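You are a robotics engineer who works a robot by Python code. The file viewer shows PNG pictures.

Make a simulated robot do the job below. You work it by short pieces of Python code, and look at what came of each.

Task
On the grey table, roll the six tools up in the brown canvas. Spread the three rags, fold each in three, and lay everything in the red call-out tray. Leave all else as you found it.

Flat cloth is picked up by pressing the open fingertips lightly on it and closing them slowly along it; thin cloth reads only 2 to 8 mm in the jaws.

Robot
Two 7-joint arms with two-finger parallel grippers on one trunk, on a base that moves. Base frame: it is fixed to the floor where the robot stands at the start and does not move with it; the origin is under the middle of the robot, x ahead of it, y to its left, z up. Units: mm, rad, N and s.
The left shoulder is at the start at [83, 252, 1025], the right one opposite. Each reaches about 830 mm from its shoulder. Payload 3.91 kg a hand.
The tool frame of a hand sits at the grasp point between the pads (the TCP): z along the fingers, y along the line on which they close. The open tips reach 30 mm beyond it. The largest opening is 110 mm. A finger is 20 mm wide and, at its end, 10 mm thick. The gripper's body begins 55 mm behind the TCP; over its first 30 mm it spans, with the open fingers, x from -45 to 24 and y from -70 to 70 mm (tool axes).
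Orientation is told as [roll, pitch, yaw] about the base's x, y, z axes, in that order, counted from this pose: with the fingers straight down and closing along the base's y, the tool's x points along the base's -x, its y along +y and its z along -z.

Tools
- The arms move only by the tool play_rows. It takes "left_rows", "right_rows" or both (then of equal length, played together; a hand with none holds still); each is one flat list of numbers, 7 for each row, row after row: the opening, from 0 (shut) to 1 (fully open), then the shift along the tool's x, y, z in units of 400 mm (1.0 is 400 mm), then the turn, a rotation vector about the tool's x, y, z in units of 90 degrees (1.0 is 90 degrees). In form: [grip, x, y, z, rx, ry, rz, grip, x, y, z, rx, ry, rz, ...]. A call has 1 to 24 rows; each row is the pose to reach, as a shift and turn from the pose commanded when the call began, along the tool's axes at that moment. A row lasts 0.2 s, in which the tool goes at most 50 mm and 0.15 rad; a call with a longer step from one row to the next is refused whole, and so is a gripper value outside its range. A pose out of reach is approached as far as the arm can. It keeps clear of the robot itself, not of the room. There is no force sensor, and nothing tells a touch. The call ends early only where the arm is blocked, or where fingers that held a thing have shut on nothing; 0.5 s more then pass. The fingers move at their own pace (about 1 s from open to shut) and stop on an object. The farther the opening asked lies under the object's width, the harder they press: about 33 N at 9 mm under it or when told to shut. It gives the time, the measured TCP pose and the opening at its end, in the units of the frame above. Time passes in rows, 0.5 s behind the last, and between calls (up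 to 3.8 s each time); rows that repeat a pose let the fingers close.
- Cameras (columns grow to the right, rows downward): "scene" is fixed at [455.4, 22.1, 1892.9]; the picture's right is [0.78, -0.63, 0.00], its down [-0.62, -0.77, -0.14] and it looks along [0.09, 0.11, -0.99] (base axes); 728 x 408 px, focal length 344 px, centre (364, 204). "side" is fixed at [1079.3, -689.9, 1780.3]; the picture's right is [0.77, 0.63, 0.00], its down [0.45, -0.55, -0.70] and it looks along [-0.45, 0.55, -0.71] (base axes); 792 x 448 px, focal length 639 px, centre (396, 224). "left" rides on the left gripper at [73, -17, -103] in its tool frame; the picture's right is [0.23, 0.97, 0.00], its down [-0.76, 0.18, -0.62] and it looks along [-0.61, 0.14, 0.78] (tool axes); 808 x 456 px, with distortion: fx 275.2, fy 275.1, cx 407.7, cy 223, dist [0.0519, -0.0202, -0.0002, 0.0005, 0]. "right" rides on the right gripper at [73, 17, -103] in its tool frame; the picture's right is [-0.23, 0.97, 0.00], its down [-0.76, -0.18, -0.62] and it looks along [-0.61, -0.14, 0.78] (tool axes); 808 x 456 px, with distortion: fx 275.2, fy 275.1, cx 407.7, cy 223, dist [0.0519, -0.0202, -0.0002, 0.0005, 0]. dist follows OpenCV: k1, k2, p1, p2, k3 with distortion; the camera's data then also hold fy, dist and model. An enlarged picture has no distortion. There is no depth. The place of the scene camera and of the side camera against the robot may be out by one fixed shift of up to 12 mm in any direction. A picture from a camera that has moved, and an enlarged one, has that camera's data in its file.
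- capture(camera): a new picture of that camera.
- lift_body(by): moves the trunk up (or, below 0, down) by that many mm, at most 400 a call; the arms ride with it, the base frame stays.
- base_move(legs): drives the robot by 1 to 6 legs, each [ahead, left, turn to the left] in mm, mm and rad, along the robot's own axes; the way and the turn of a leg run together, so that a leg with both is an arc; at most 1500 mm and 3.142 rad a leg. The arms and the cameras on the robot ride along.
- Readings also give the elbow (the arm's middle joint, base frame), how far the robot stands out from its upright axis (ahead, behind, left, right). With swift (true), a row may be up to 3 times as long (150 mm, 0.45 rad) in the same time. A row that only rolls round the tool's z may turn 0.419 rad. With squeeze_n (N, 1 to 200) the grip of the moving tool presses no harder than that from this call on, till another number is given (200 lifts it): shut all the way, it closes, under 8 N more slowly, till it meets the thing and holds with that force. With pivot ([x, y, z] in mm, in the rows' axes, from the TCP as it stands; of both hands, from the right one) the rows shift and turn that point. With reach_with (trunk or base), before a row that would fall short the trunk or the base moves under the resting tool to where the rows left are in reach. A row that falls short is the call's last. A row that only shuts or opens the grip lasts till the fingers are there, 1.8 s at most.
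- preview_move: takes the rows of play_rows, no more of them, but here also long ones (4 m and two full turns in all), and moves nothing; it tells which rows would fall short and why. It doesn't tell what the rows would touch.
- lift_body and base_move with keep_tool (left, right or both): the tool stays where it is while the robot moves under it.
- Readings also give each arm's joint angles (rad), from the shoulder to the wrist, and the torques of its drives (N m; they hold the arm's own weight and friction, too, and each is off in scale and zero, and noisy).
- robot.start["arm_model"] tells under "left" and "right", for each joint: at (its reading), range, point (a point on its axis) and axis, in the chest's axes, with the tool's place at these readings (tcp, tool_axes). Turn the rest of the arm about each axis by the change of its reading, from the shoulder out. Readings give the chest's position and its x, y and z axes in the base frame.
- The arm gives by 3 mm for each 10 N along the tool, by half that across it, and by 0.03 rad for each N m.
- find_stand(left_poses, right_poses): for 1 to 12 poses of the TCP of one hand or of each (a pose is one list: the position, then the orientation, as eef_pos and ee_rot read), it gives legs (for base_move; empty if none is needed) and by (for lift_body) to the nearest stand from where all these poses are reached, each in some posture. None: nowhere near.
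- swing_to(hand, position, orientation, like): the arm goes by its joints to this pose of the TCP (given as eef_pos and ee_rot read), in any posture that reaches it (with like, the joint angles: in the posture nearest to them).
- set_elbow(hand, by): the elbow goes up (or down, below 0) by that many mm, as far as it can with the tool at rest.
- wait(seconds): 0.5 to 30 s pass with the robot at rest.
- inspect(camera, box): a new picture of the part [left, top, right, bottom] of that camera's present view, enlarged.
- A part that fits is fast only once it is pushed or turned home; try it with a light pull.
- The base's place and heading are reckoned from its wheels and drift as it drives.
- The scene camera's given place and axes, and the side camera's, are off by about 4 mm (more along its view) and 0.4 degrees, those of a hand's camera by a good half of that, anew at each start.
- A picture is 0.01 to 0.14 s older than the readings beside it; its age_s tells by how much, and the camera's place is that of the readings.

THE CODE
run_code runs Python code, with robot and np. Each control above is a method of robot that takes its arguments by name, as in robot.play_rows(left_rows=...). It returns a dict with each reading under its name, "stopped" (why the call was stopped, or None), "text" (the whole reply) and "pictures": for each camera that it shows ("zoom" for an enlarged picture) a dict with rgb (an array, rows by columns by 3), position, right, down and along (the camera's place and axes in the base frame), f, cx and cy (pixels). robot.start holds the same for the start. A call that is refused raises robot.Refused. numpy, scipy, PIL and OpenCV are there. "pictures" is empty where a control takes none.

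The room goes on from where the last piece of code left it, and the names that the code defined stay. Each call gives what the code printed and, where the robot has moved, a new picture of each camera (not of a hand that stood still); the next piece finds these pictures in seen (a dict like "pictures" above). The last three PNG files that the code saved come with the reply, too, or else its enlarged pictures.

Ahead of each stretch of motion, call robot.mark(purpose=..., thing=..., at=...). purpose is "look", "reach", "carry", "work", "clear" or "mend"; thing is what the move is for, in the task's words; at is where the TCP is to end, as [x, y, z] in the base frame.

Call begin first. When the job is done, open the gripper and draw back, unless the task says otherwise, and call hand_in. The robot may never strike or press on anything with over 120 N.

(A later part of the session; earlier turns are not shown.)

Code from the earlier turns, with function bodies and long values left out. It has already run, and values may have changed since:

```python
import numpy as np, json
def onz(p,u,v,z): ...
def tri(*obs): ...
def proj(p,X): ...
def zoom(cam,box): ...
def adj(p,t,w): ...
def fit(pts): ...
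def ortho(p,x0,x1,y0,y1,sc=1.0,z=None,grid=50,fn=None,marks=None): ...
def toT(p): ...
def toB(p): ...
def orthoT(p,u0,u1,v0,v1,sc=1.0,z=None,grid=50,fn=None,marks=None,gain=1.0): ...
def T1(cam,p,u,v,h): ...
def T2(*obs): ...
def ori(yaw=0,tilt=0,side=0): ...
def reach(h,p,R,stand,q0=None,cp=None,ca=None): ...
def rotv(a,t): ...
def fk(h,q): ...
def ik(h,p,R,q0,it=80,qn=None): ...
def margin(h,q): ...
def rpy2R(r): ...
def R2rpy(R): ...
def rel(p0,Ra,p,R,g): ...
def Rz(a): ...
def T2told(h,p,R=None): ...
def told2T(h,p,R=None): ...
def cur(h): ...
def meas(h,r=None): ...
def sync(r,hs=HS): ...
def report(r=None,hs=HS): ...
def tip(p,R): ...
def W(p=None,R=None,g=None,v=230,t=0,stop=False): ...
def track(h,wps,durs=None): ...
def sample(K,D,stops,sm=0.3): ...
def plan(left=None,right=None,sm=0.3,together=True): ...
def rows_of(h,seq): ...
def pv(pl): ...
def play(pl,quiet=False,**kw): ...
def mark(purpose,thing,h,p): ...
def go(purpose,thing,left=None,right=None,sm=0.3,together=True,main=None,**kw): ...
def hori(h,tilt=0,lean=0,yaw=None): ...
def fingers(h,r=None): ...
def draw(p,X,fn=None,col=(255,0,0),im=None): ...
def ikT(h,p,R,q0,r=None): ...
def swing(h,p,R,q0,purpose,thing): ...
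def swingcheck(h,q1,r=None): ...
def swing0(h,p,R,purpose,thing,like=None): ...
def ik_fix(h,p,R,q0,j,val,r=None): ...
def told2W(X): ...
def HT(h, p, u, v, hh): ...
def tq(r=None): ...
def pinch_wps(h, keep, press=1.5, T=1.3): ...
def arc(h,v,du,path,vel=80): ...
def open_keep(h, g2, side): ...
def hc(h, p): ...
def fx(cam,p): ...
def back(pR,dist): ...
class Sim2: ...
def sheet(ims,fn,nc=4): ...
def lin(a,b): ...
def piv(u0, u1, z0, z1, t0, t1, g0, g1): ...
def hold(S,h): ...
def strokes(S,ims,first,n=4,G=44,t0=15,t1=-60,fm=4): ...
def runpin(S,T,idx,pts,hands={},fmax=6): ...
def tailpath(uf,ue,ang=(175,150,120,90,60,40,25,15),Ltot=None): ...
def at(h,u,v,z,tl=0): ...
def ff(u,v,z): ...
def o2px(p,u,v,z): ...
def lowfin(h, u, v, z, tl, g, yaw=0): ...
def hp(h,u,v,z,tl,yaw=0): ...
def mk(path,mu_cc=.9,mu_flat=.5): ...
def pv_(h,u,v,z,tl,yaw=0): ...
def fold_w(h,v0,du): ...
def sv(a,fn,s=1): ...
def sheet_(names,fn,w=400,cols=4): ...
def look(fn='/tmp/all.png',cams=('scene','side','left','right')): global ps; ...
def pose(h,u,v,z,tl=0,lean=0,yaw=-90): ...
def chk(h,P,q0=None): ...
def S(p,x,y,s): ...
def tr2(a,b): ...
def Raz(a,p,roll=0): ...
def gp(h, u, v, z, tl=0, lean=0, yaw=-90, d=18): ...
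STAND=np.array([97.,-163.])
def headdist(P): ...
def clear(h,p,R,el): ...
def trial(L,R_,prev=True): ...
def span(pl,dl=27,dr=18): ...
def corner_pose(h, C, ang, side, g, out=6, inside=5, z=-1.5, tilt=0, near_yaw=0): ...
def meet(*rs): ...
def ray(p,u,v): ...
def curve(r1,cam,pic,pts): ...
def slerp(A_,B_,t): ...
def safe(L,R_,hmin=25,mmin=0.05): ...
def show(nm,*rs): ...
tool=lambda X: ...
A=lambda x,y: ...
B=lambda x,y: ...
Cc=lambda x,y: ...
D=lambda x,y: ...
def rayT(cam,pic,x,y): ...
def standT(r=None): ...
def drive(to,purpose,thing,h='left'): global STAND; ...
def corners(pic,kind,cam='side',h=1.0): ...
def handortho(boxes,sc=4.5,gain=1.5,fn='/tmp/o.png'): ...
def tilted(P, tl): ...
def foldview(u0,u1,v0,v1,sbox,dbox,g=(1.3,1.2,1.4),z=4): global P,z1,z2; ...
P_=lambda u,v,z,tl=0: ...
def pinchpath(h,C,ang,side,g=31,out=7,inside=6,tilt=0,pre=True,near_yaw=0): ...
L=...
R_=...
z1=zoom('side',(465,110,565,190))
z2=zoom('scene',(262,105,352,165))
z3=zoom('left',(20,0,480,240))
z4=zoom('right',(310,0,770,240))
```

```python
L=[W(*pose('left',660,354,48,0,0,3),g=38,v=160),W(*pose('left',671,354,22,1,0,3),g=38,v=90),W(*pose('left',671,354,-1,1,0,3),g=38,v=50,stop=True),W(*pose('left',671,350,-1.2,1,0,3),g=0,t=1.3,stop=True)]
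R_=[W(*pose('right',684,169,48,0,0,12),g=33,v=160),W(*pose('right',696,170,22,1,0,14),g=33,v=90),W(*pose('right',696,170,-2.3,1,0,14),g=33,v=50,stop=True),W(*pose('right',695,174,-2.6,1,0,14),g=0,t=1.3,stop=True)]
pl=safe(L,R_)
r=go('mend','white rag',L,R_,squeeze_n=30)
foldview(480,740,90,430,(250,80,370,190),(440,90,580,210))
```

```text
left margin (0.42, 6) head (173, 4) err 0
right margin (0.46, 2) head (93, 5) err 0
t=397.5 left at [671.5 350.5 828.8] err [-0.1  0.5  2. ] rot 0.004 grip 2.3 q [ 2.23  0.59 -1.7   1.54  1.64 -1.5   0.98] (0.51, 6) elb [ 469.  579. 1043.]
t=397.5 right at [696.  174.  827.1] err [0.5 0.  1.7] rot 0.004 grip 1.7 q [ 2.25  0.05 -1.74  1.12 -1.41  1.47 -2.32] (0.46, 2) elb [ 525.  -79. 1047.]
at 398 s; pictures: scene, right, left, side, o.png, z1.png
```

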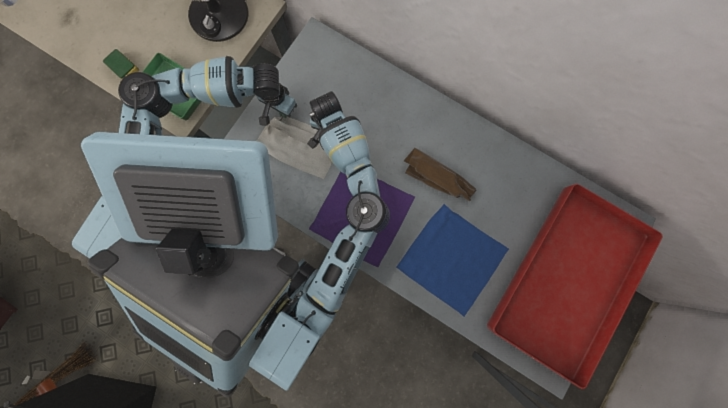

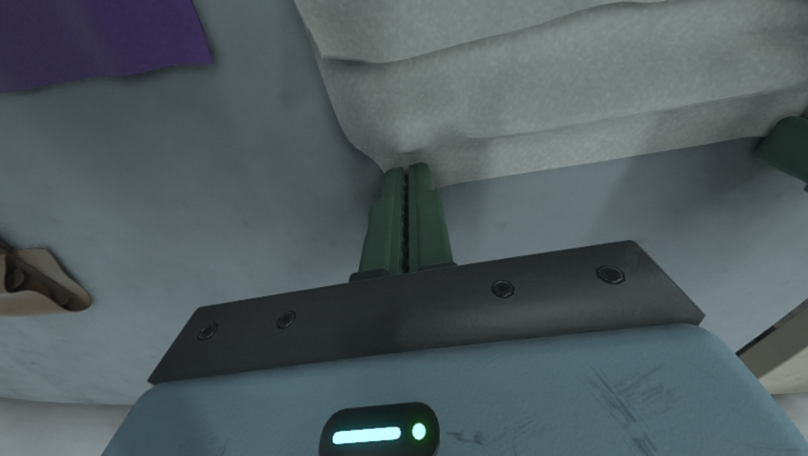

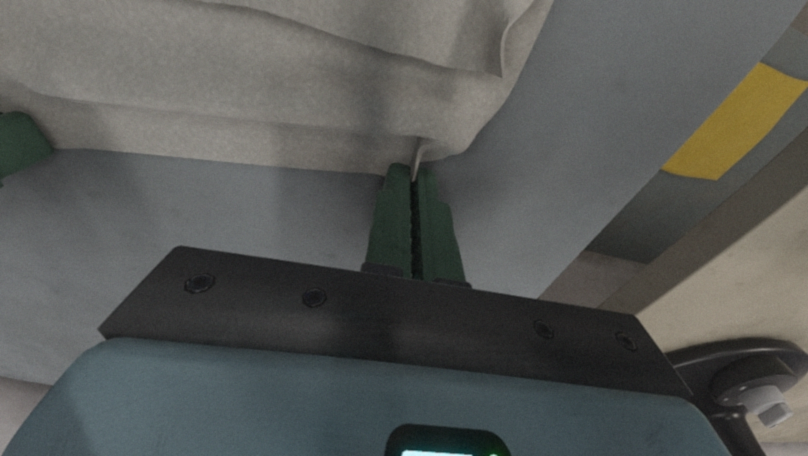

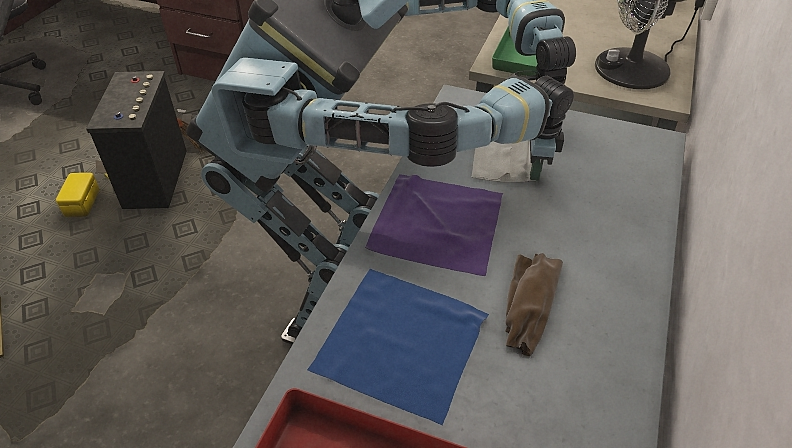

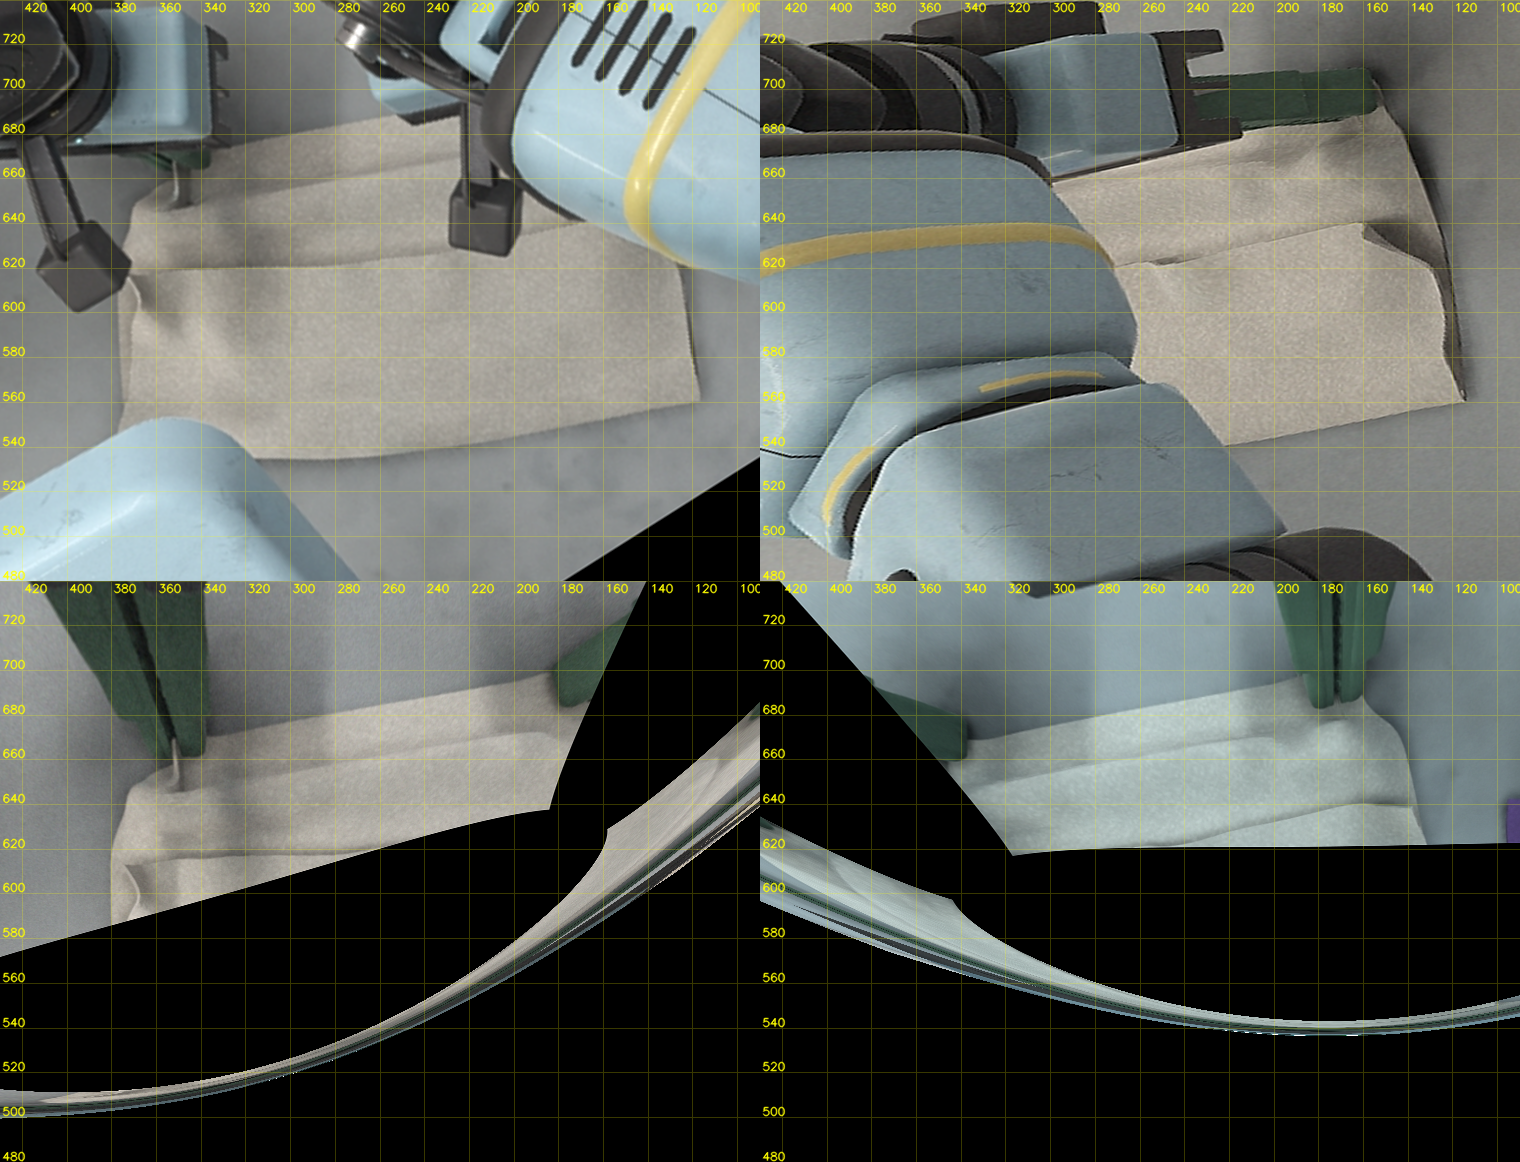

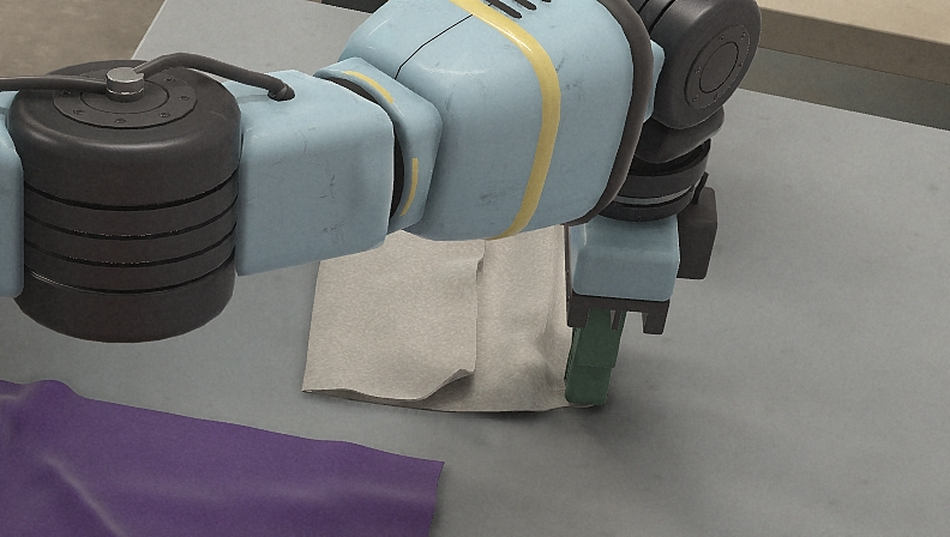

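```python
L=[W(*pose('left',673,350,22,-5,0,4),v=70),W(*pose('left',648,348,50,-24,-5,4),v=90),W(*pose('left',610,346,53,-42,-10,4),v=80),W(*pose('left',582,346,37,-46,-13,4),v=60)]
R_=[W(*pose('right',697,174,22,-6,0,11),v=70),W(*pose('right',670,172,52,-28,0,9),v=90),W(*pose('right',630,170,56,-50,0,7),v=80),W(*pose('right',602,170,38,-55,0,7),v=60)]
pl=safe(L,R_,mmin=0.03); print(span(pl,27,27))
r=go('work','white rag',L,R_)
foldview(480,740,90,430,(250,80,370,190),(440,90,580,210))
```

```text
left margin (0.08, 4) head (194, 4) err 0
right margin (0.36, 4) head (99, 6) err 0
[178. 178. 178. 177. 177. 177. 177. 177. 177. 177. 176. 176. 176.]
t=400.6 left at [560.9 340.6 855.2] err [-0.1  1.4 -0.1] rot 0.005 grip 2.3 q [ 2.33  0.64 -1.9   2.44  0.77 -1.75  1.96] (0.08, 4) elb [ 457.  595. 1063.]
t=400.6 right at [577.2 170.4 852.6] err [-0.2  0.4 -0.6] rot 0.003 grip 1.7 q [ 2.49  0.05 -2.02  2.15 -2.34  1.59 -1.  ] (0.36, 4) elb [ 513.  -81. 1117.]
at 401 s; pictures: scene, right, left, side, o.png, z1.png
```

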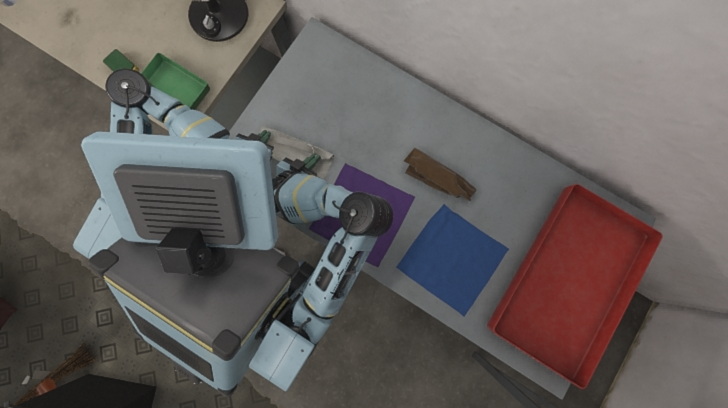

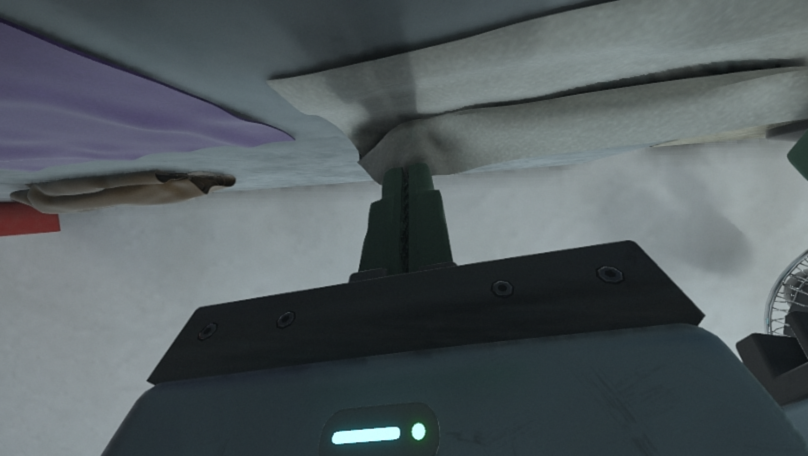

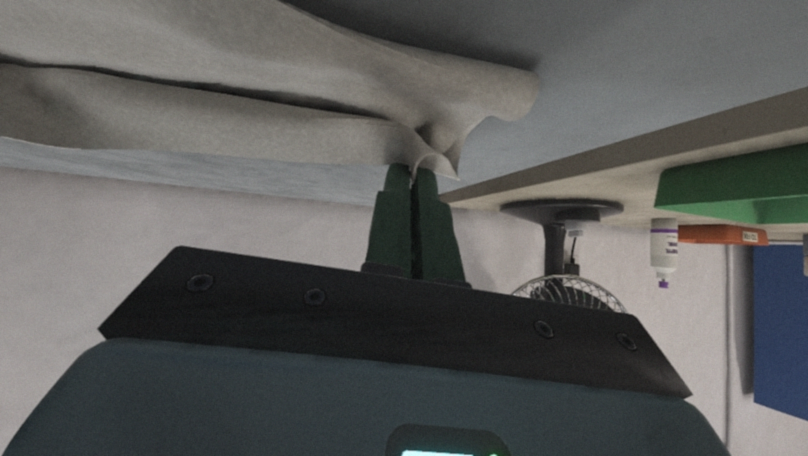

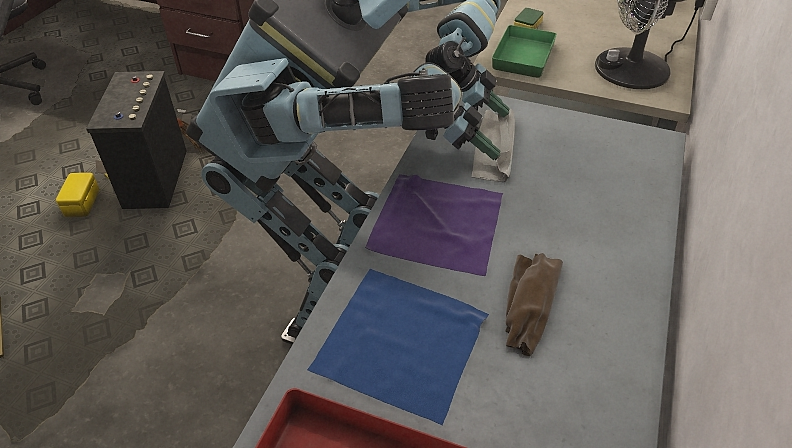

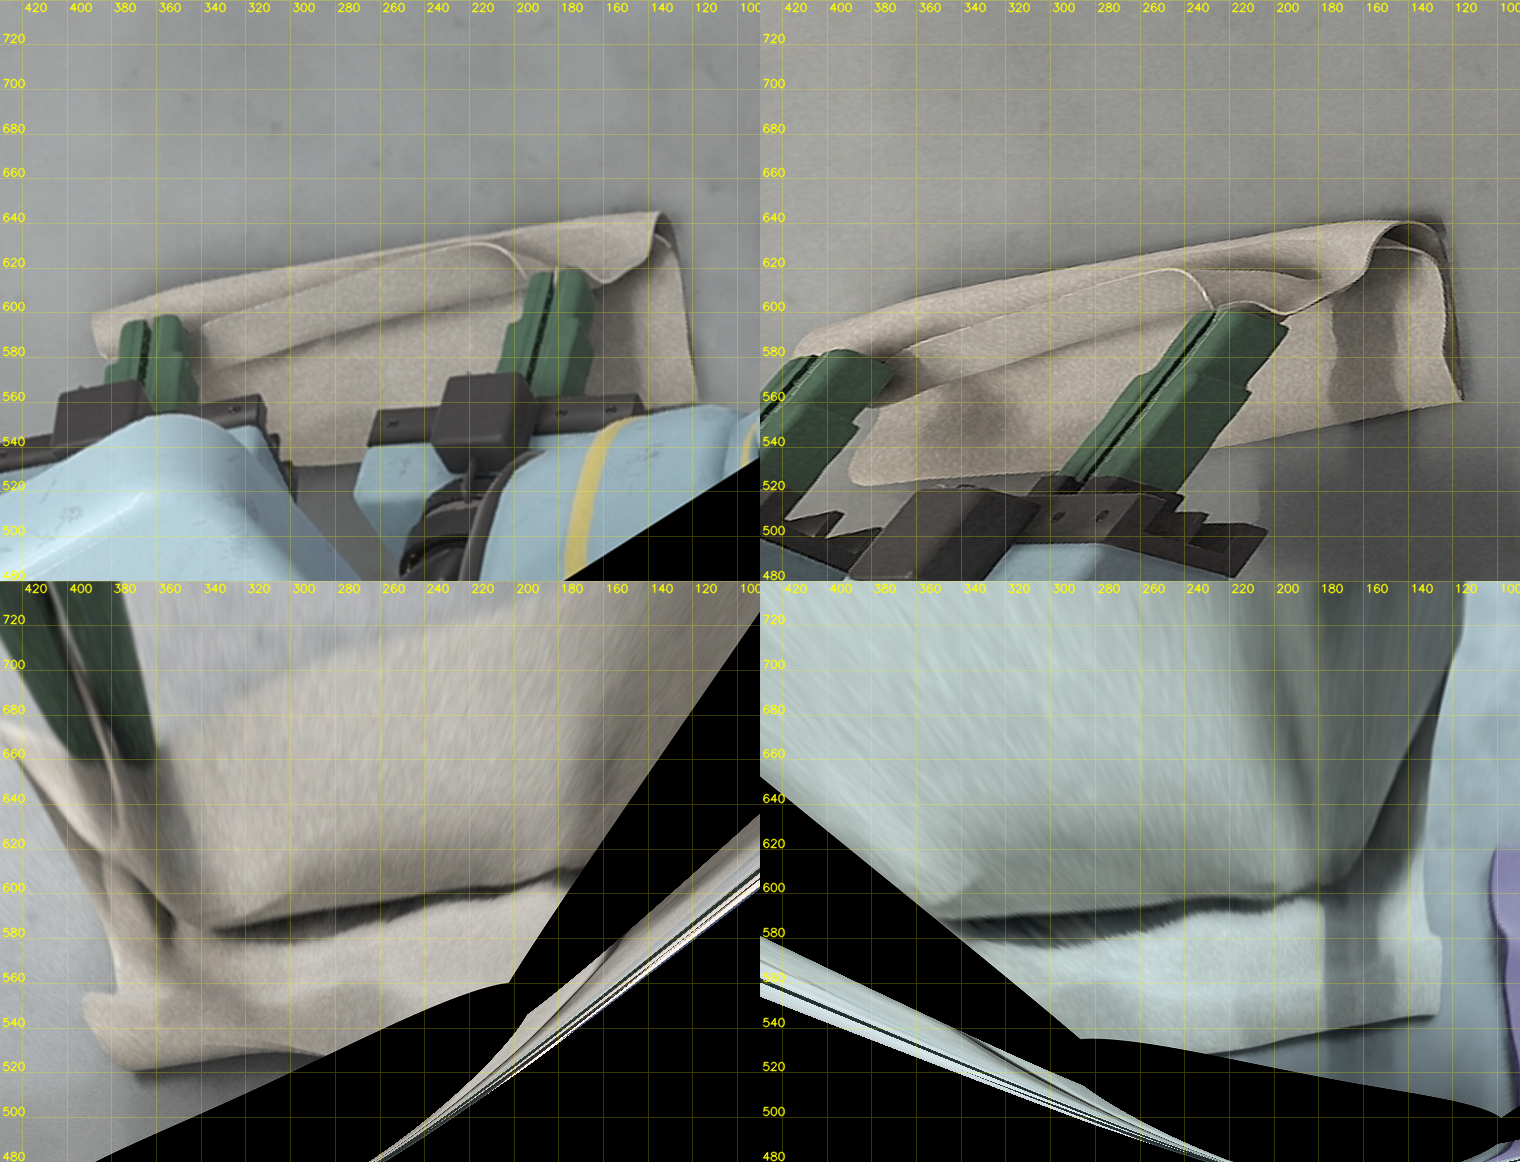

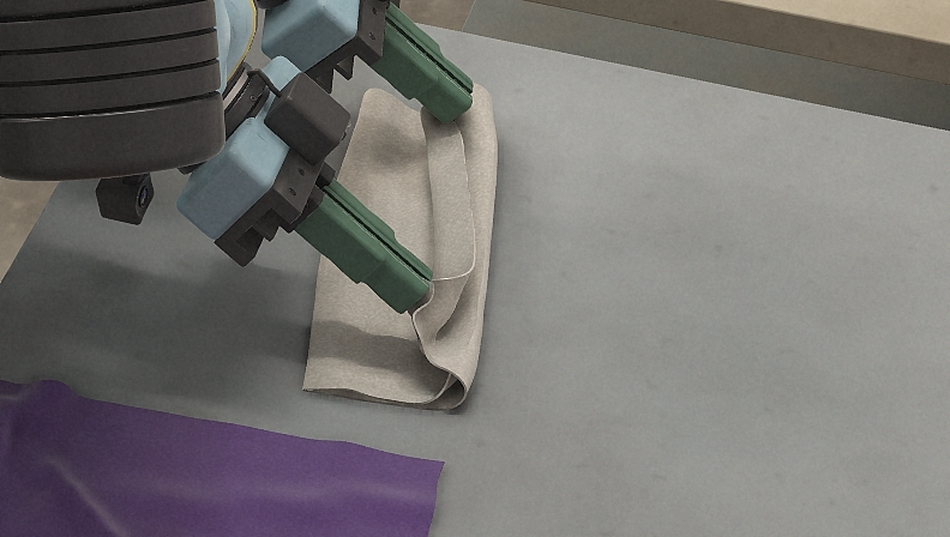

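```python
L=[W(*pose('left',578,346,35,-46,-13,4),g=0,v=30,stop=True),W(*pose('left',578,346,35,-46,-13,4),g=0,t=0.2),W(*pose('left',576,346,36,-45,-13,4),g=26,t=0.6),W(*pose('left',560,346,54,-36,-12,3),g=26,v=70),W(*pose('left',556,350,80,-10,-4,0),g=26,v=120)]
R_=[W(*pose('right',590,169,35,-55,0,7),g=0,v=30,stop=True),W(*pose('right',590,169,35,-55,0,7),g=0,t=0.2),W(*pose('right',588,169,36,-54,0,7),g=26,t=0.6),W(*pose('right',570,169,54,-46,0,6),g=26,v=70),W(*pose('right',566,165,80,-12,0,3),g=26,v=120)]
pl=safe(L,R_,mmin=0.03)
r=go('clear','white rag',L,R_)
foldview(480,740,90,430,(250,80,370,190),(440,90,580,210))
```

```text
left margin (0.07, 4) head (159, 4) err 0
right margin (0.32, 4) head (79, 5) err 0
t=404.2 left at [550.5 349.  908.1] err [-0.3  1.1  0.6] rot 0.004 grip 26.2 q [ 2.41  0.78 -1.62  2.16  1.6  -1.6   1.36] (0.35, 4) elb [ 425.  631. 1088.]
t=404.2 right at [559.9 165.6 907.2] err [ 0.1  0.6 -0.1] rot 0.003 grip 26.2 q [ 2.46  0.24 -1.66  1.88 -1.52  1.49 -1.54] (0.51, 1) elb [ 511. -142. 1114.]
at 404 s; pictures: scene, right, left, side, o.png, z1.png
```

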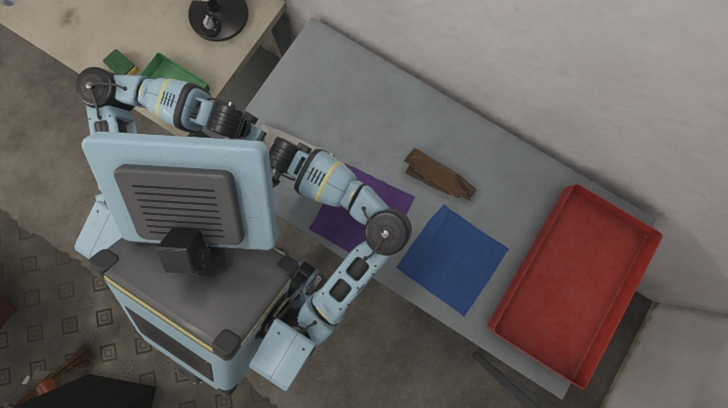

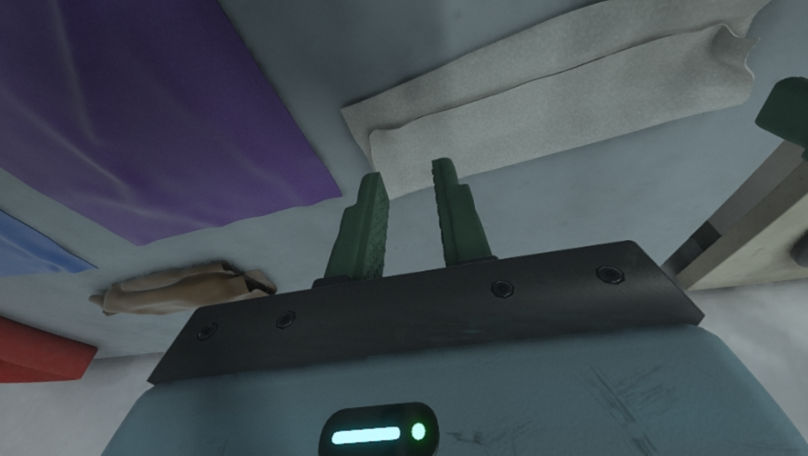

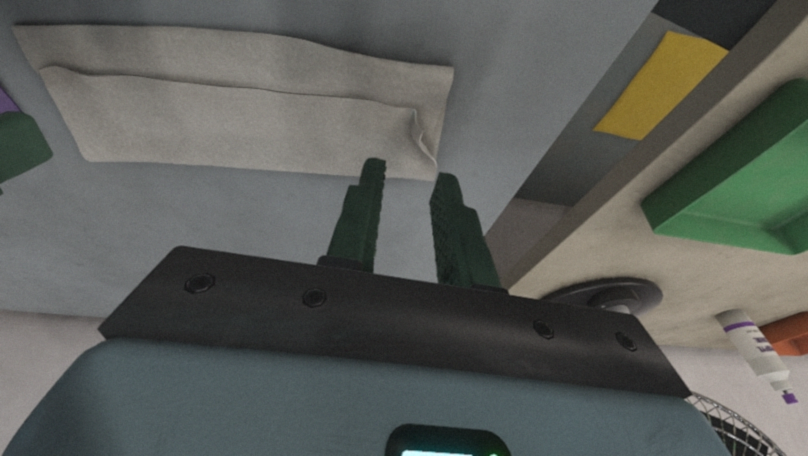

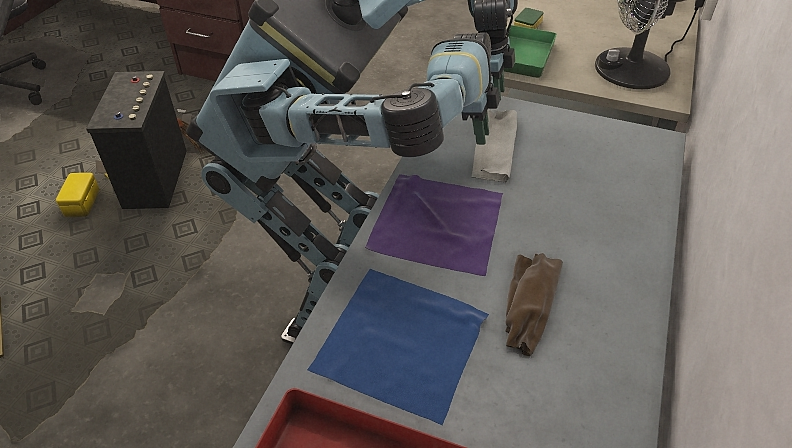

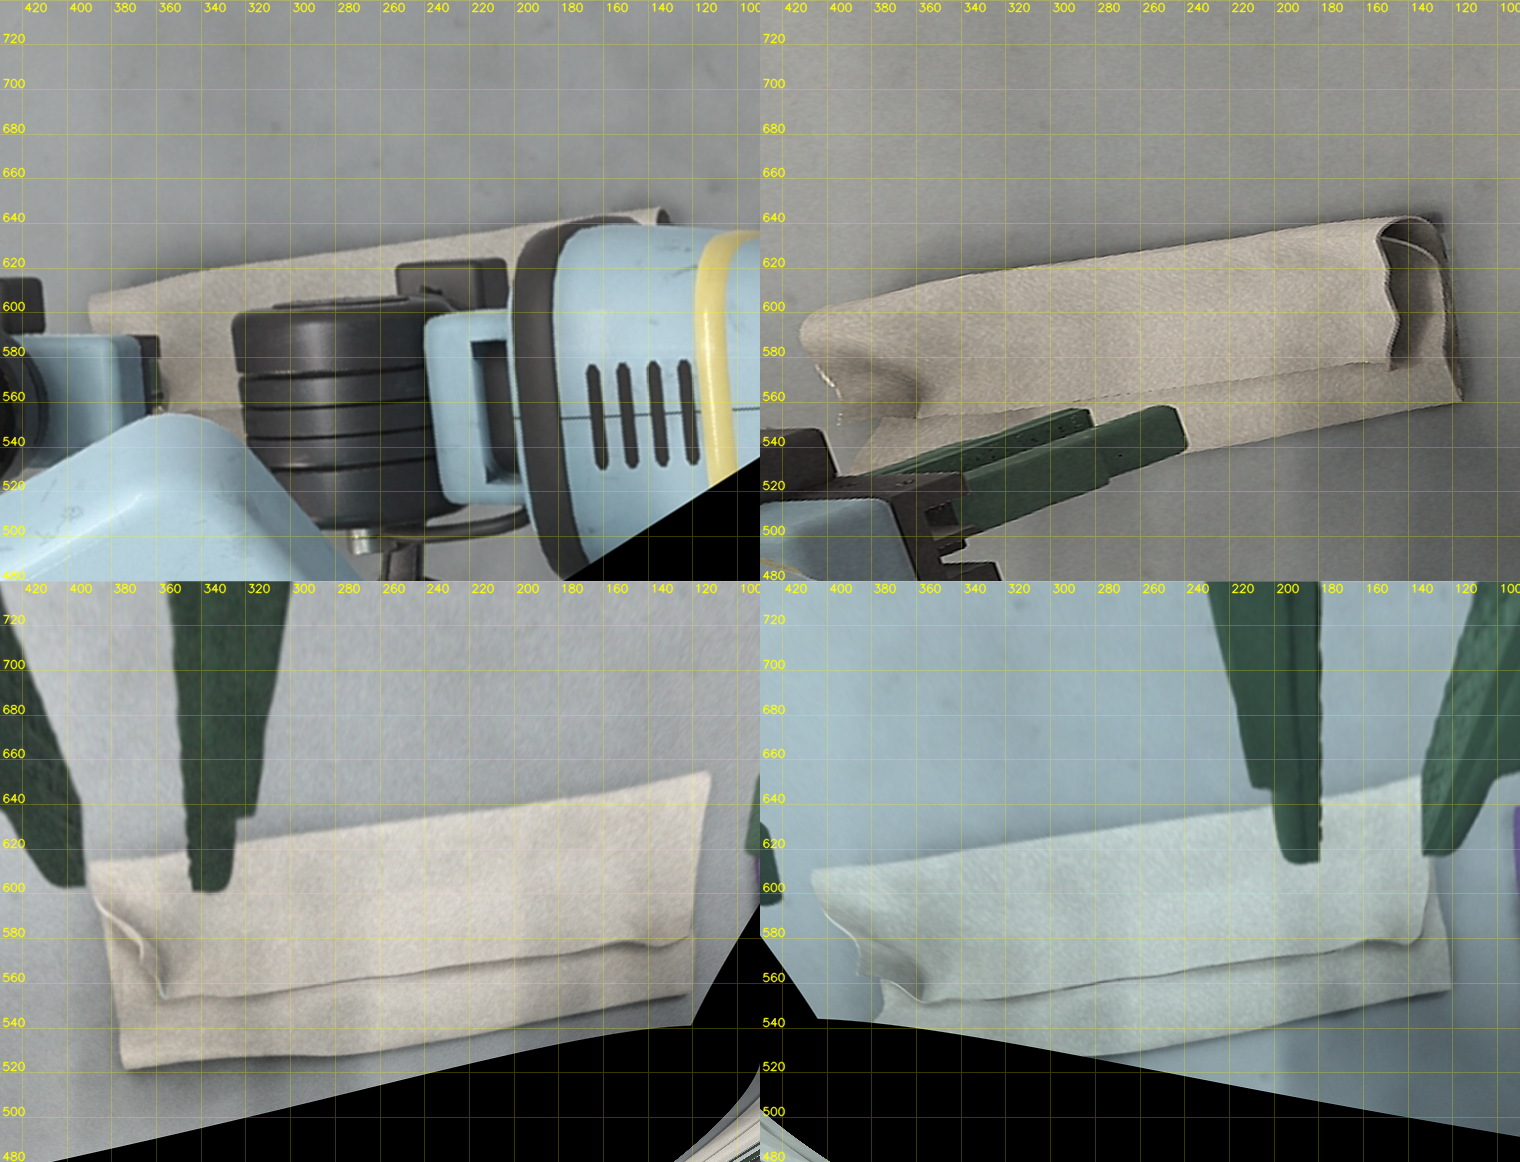

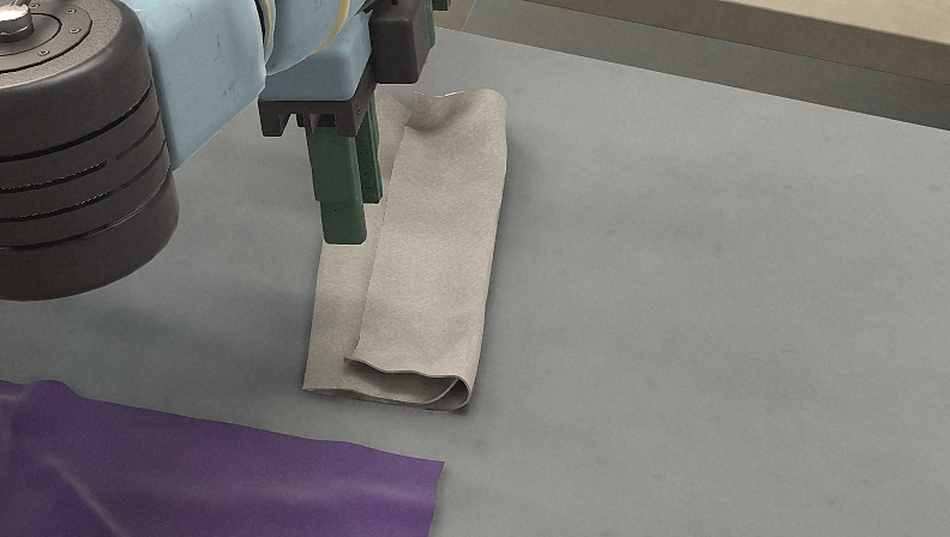

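```python
L=[W(*pose('left',596,333,42,0,0,9),g=62,v=120),W(*pose('left',601,333,20,0,0,9),g=62,v=70),W(*pose('left',600,333,1.5,0,0,9),g=62,v=40,stop=True),W(*pose('left',600,333,1.5,0,0,9),g=62,t=0.3),W(*pose('left',598,333,40,0,0,9),g=62,v=90),W(*pose('left',560,325,100,0,0,3),g=40,v=160)]
R_=[W(*pose('right',618,180,42,0,0,9),g=62,v=120),W(*pose('right',625,180,20,0,0,9),g=62,v=70),W(*pose('right',624,180,0.5,0,0,9),g=62,v=40,stop=True),W(*pose('right',624,180,0.5,0,0,9),g=62,t=0.3),W(*pose('right',622,180,40,0,0,9),g=62,v=90),W(*pose('right',590,120,100,0,0,3),g=40,v=160)]
pl=safe(L,R_,mmin=0.03)
r=go('work','white rag',L,R_)
foldview(480,740,90,430,(250,80,370,190),(440,90,580,210))
```

```text
left margin (0.38, 4) head (163, 4) err 0
right margin (0.44, 6) head (91, 5) err 0
t=408.2 left at [560.  325.8 928. ] err [-0.   0.8  0. ] rot 0.007 grip 39.5 q [ 2.4   0.7  -1.57  1.98  1.79 -1.64  1.33] (0.37, 6) elb [ 441.  610. 1091.]
t=408.2 right at [590.8 120.1 928.3] err [0.8 0.1 0.3] rot 0.004 grip 40.1 q [ 2.44  0.35 -1.62  1.72 -1.32  1.58 -1.8 ] (0.42, 6) elb [ 506. -176. 1108.]
at 408 s; pictures: scene, right, left, side, o.png, z1.png
```

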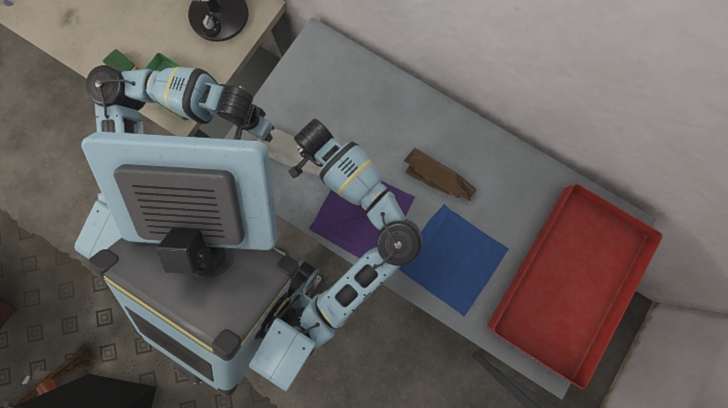

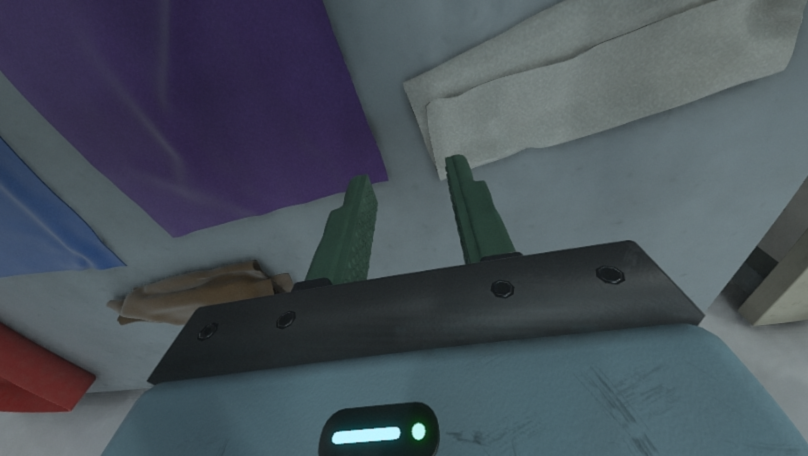

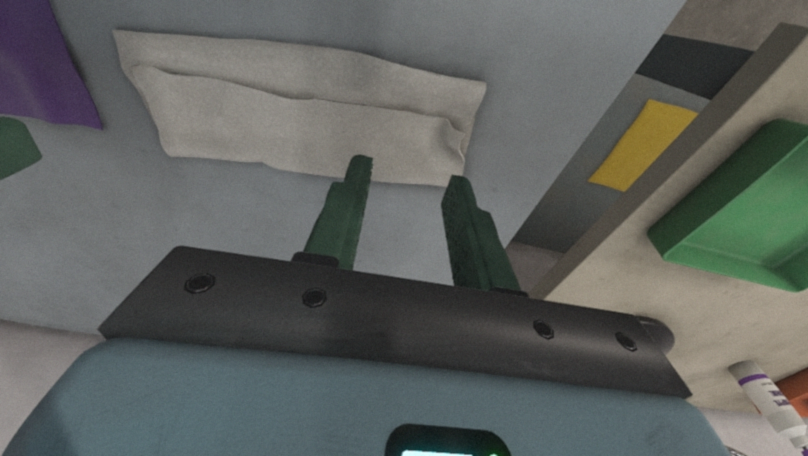

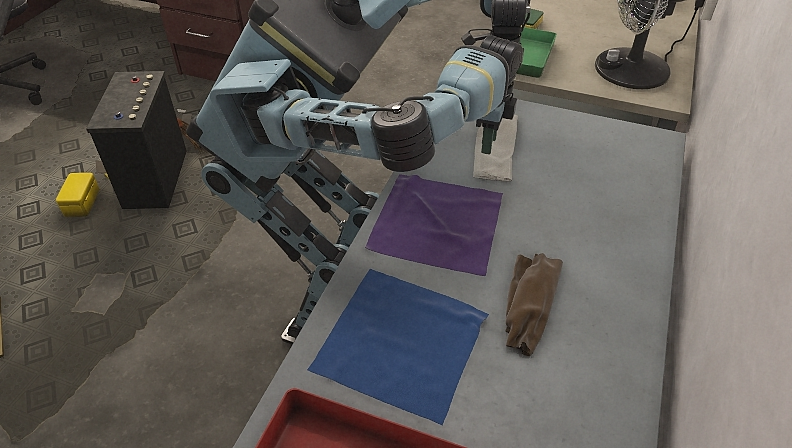

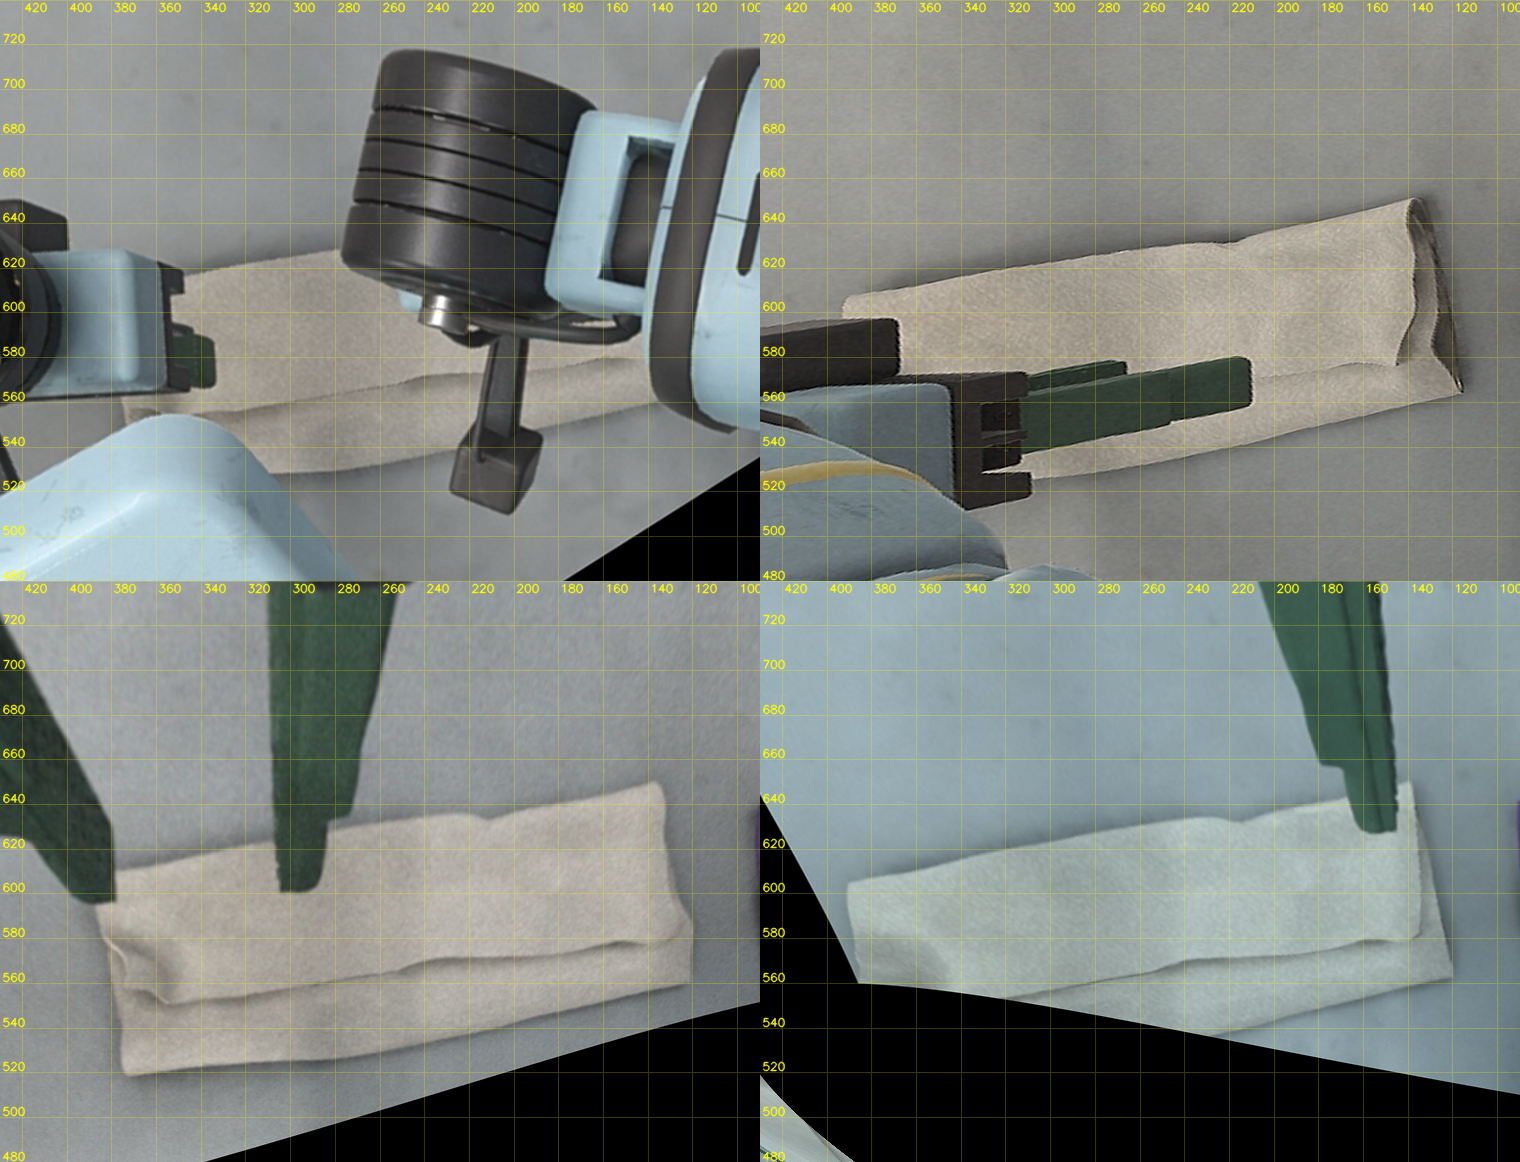

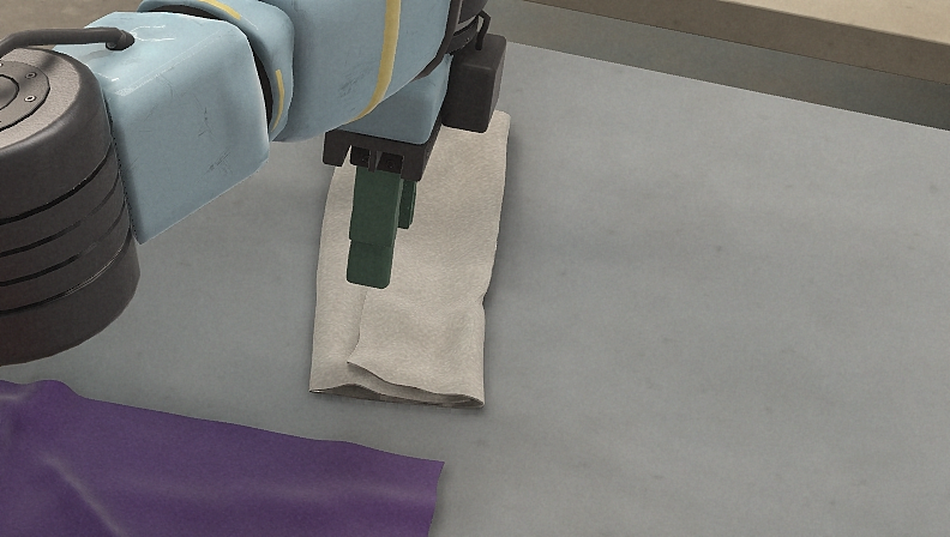

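```python
zs=zoom('side',(340,160,540,290)); C,A,_=corners(zs,'purple'); print(C,A)
def chkS(h,P,stand,q0=None):
    d=np.array([stand[0]-STAND[0],stand[1]-STAND[1],0.])
    return chk(h,(P[0]-d,P[1]),q0)
for st in [(50,-42),(65,-42)]:
  print('stand',st)
  for h,v in (('left',45),('right',-135)):
    q=None
    for u,z,tl in [(412,0,-12),(460,60,10),(525,35,38),(650,0,0),(560,35,-55)]:
        q,s=chkS(h,pose(h,u,v,z,tl,0,0),st,q); print(' ',h,u,tl,s)
```

```text
{'NL': array([431.5,  78.7]), 'NR': array([ 414.5, -166.9]), 'FL': array([641.5,  87.9]), 'FR': array([ 667.9, -161.6])} 60810.64545246776
stand (50, -42)
  left 412 -12 q [ 2.29  0.48 -1.74  2.39  1.37 -1.48  1.91] m (0.13, 4) err 0 0.00 elb [ 483.  546. 1060.] wr [ 419.  248. 1013.]
  left 460 10 q [ 2.35  0.48 -1.63  1.95  1.9  -1.56  1.43] m (0.45, 6) err 0 0.00 elb [ 479.  548. 1081.] wr [ 551.  248. 1075.]
  left 525 38 q [ 2.26  0.25 -1.8   1.21  2.26 -1.81  0.95] m (0.2, 6) err 0 0.00 elb [ 506.  473. 1051.] wr [ 713.  248. 1006.]
  left 650 0 q [ 2.27  0.27 -1.77  1.28  1.72 -1.44  0.96] m (0.57, 6) err 0 0.00 elb [ 504.  482. 1055.] wr [ 702.  248. 1018.]
  left 560 -55 q [ 2.28  0.44 -1.92  2.32  0.53 -1.63  1.98] m (0.19, 4) err 0 0.00 elb [ 488.  537. 1051.] wr [432. 248. 959.]
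  right 412 -12 q [ 2.34  0.5  -1.76  2.43 -1.75  1.47 -1.18] m (0.08, 4) err 0 0.00 elb [ 498. -225. 1069.] wr [ 419.   68. 1013.]
  right 460 10 q [ 2.38  0.53 -1.64  2.   -1.22  1.54 -1.68] m (0.46, 6) err 0 0.00 elb [ 491. -235. 1083.] wr [ 551.   68. 1075.]
  right 525 38 q [ 2.3   0.31 -1.84  1.3  -0.84  1.77 -2.17] m (0.24, 6) err 0 0.00 elb [ 518. -165. 1058.] wr [ 713.   68. 1006.]
  right 650 0 q [ 2.3   0.34 -1.8   1.36 -1.41  1.42 -2.13] m (0.59, 6) err 0 0.00 elb [ 516. -174. 1060.] wr [ 702.   68. 1018.]
  right 560 -55 q [ 2.41  0.43 -2.04  2.37 -2.55  1.61 -1.03] m (0.15, 4) err 0 0.00 elb [ 503. -205. 1084.] wr [432.  68. 959.]
stand (65, -42)
  left 412 -12 q [ 2.3   0.46 -1.74  2.43  1.37 -1.49  1.96] m (0.08, 4) err 0 0.00 elb [ 485.  542. 1062.] wr [ 404.  248. 1013.]
  left 460 10 q [ 2.35  0.49 -1.62  2.    1.9  -1.55  1.47] m (0.46, 6) err 0 0.00 elb [ 478.  551. 1081.] wr [ 536.  248. 1075.]
  left 525 38 q [ 2.26  0.28 -1.78  1.3   2.26 -1.79  1.  ] m (0.22, 6) err 0 0.00 elb [ 504.  484. 1051.] wr [ 698.  248. 1006.]
  left 650 0 q [ 2.27  0.3  -1.76  1.36  1.7  -1.44  1.02] m (0.57, 6) err 0 0.00 elb [ 502.  492. 1056.] wr [ 687.  248. 1018.]
  left 560 -55 q [ 2.29  0.43 -1.94  2.36  0.53 -1.67  2.02] m (0.15, 4) err 0 0.00 elb [ 489.  533. 1055.] wr [417. 248. 959.]
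  right 412 -12 q [ 2.34  0.48 -1.76  2.47 -1.75  1.47 -1.12] m (0.04, 4) err 0 0.00 elb [ 500. -220. 1071.] wr [ 404.   68. 1013.]
  right 460 10 q [ 2.38  0.54 -1.64  2.05 -1.22  1.54 -1.63] m (0.46, 4) err 0 0.00 elb [ 490. -237. 1083.] wr [ 536.   68. 1075.]
  right 525 38 q [ 2.3   0.34 -1.82  1.38 -0.85  1.74 -2.12] m (0.26, 6) err 0 0.00 elb [ 515. -176. 1057.] wr [ 698.   68. 1006.]
  right 650 0 q [ 2.3   0.37 -1.79  1.44 -1.42  1.42 -2.08] m (0.59, 6) err 0 0.00 elb [ 513. -183. 1060.] wr [ 687.   68. 1018.]
  right 560 -55 q [ 2.42  0.41 -2.05  2.41 -2.54  1.64 -0.98] m (0.1, 4) err 0 0.00 elb [ 504. -198. 1089.] wr [417.  68. 959.]
at 408 s; pictures: 666_zoom.png
```

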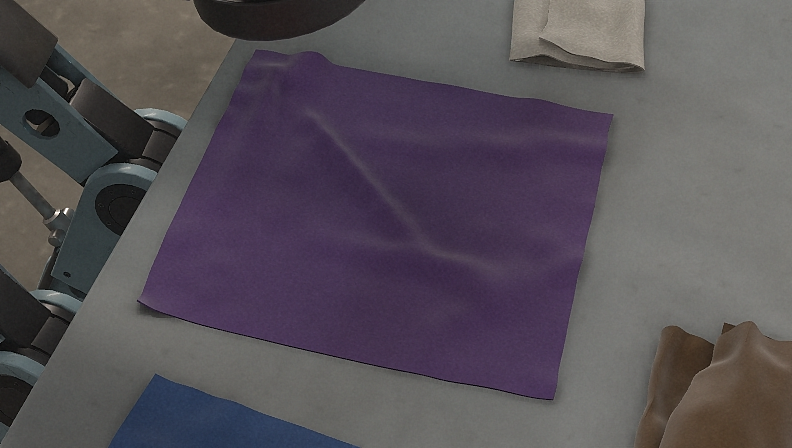

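```python
drive((50,-42),'reach','purple rag')
L=[W(*pose('left',425,48,55,-8,0,3),g=33,v=170)]
R_=[W(*pose('right',430,-143,55,-8,0,3),g=33,v=170)]
safe(L,R_); r=go('reach','purple rag',L,R_)
handortho({'left':(440,40),'right':(440,-140)},gain=2.0)
```

```text
stand [ 45.5 -44.3] heading 0.018 None
t=410.9 left at [507.4 119.  928.2] err [0. 0. 0.] rot 0.000 grip 39.5 q [ 2.4   0.7  -1.57  1.98  1.79 -1.64  1.32] (0.37, 6) elb [ 390.  403. 1091.]
t=410.9 right at [537.1 -86.9 927.7] err [0. 0. 0.] rot 0.000 grip 40.1 q [ 2.44  0.35 -1.62  1.72 -1.32  1.58 -1.8 ] (0.42, 6) elb [ 452. -382. 1107.]
left margin (0.21, 4) head (124, 4) err 0
right margin (0.19, 4) head (74, 4) err 0
t=413.3 left at [420.7  47.8 882.8] err [-0.1 -0.2  0.1] rot 0.006 grip 32.7 q [ 2.37  0.53 -1.6   2.31  1.6  -1.53  1.81] (0.2, 4) elb [ 420.  356. 1086.]
t=413.3 right at [ 426.1 -141.7  883.2] err [0.2 1.3 0.5] rot 0.002 grip 33.1 q [ 2.45  0.55 -1.67  2.33 -1.5   1.48 -1.42] (0.19, 4) elb [ 429. -447. 1103.]
at 413 s; pictures: scene, right, left, side, o.png
```

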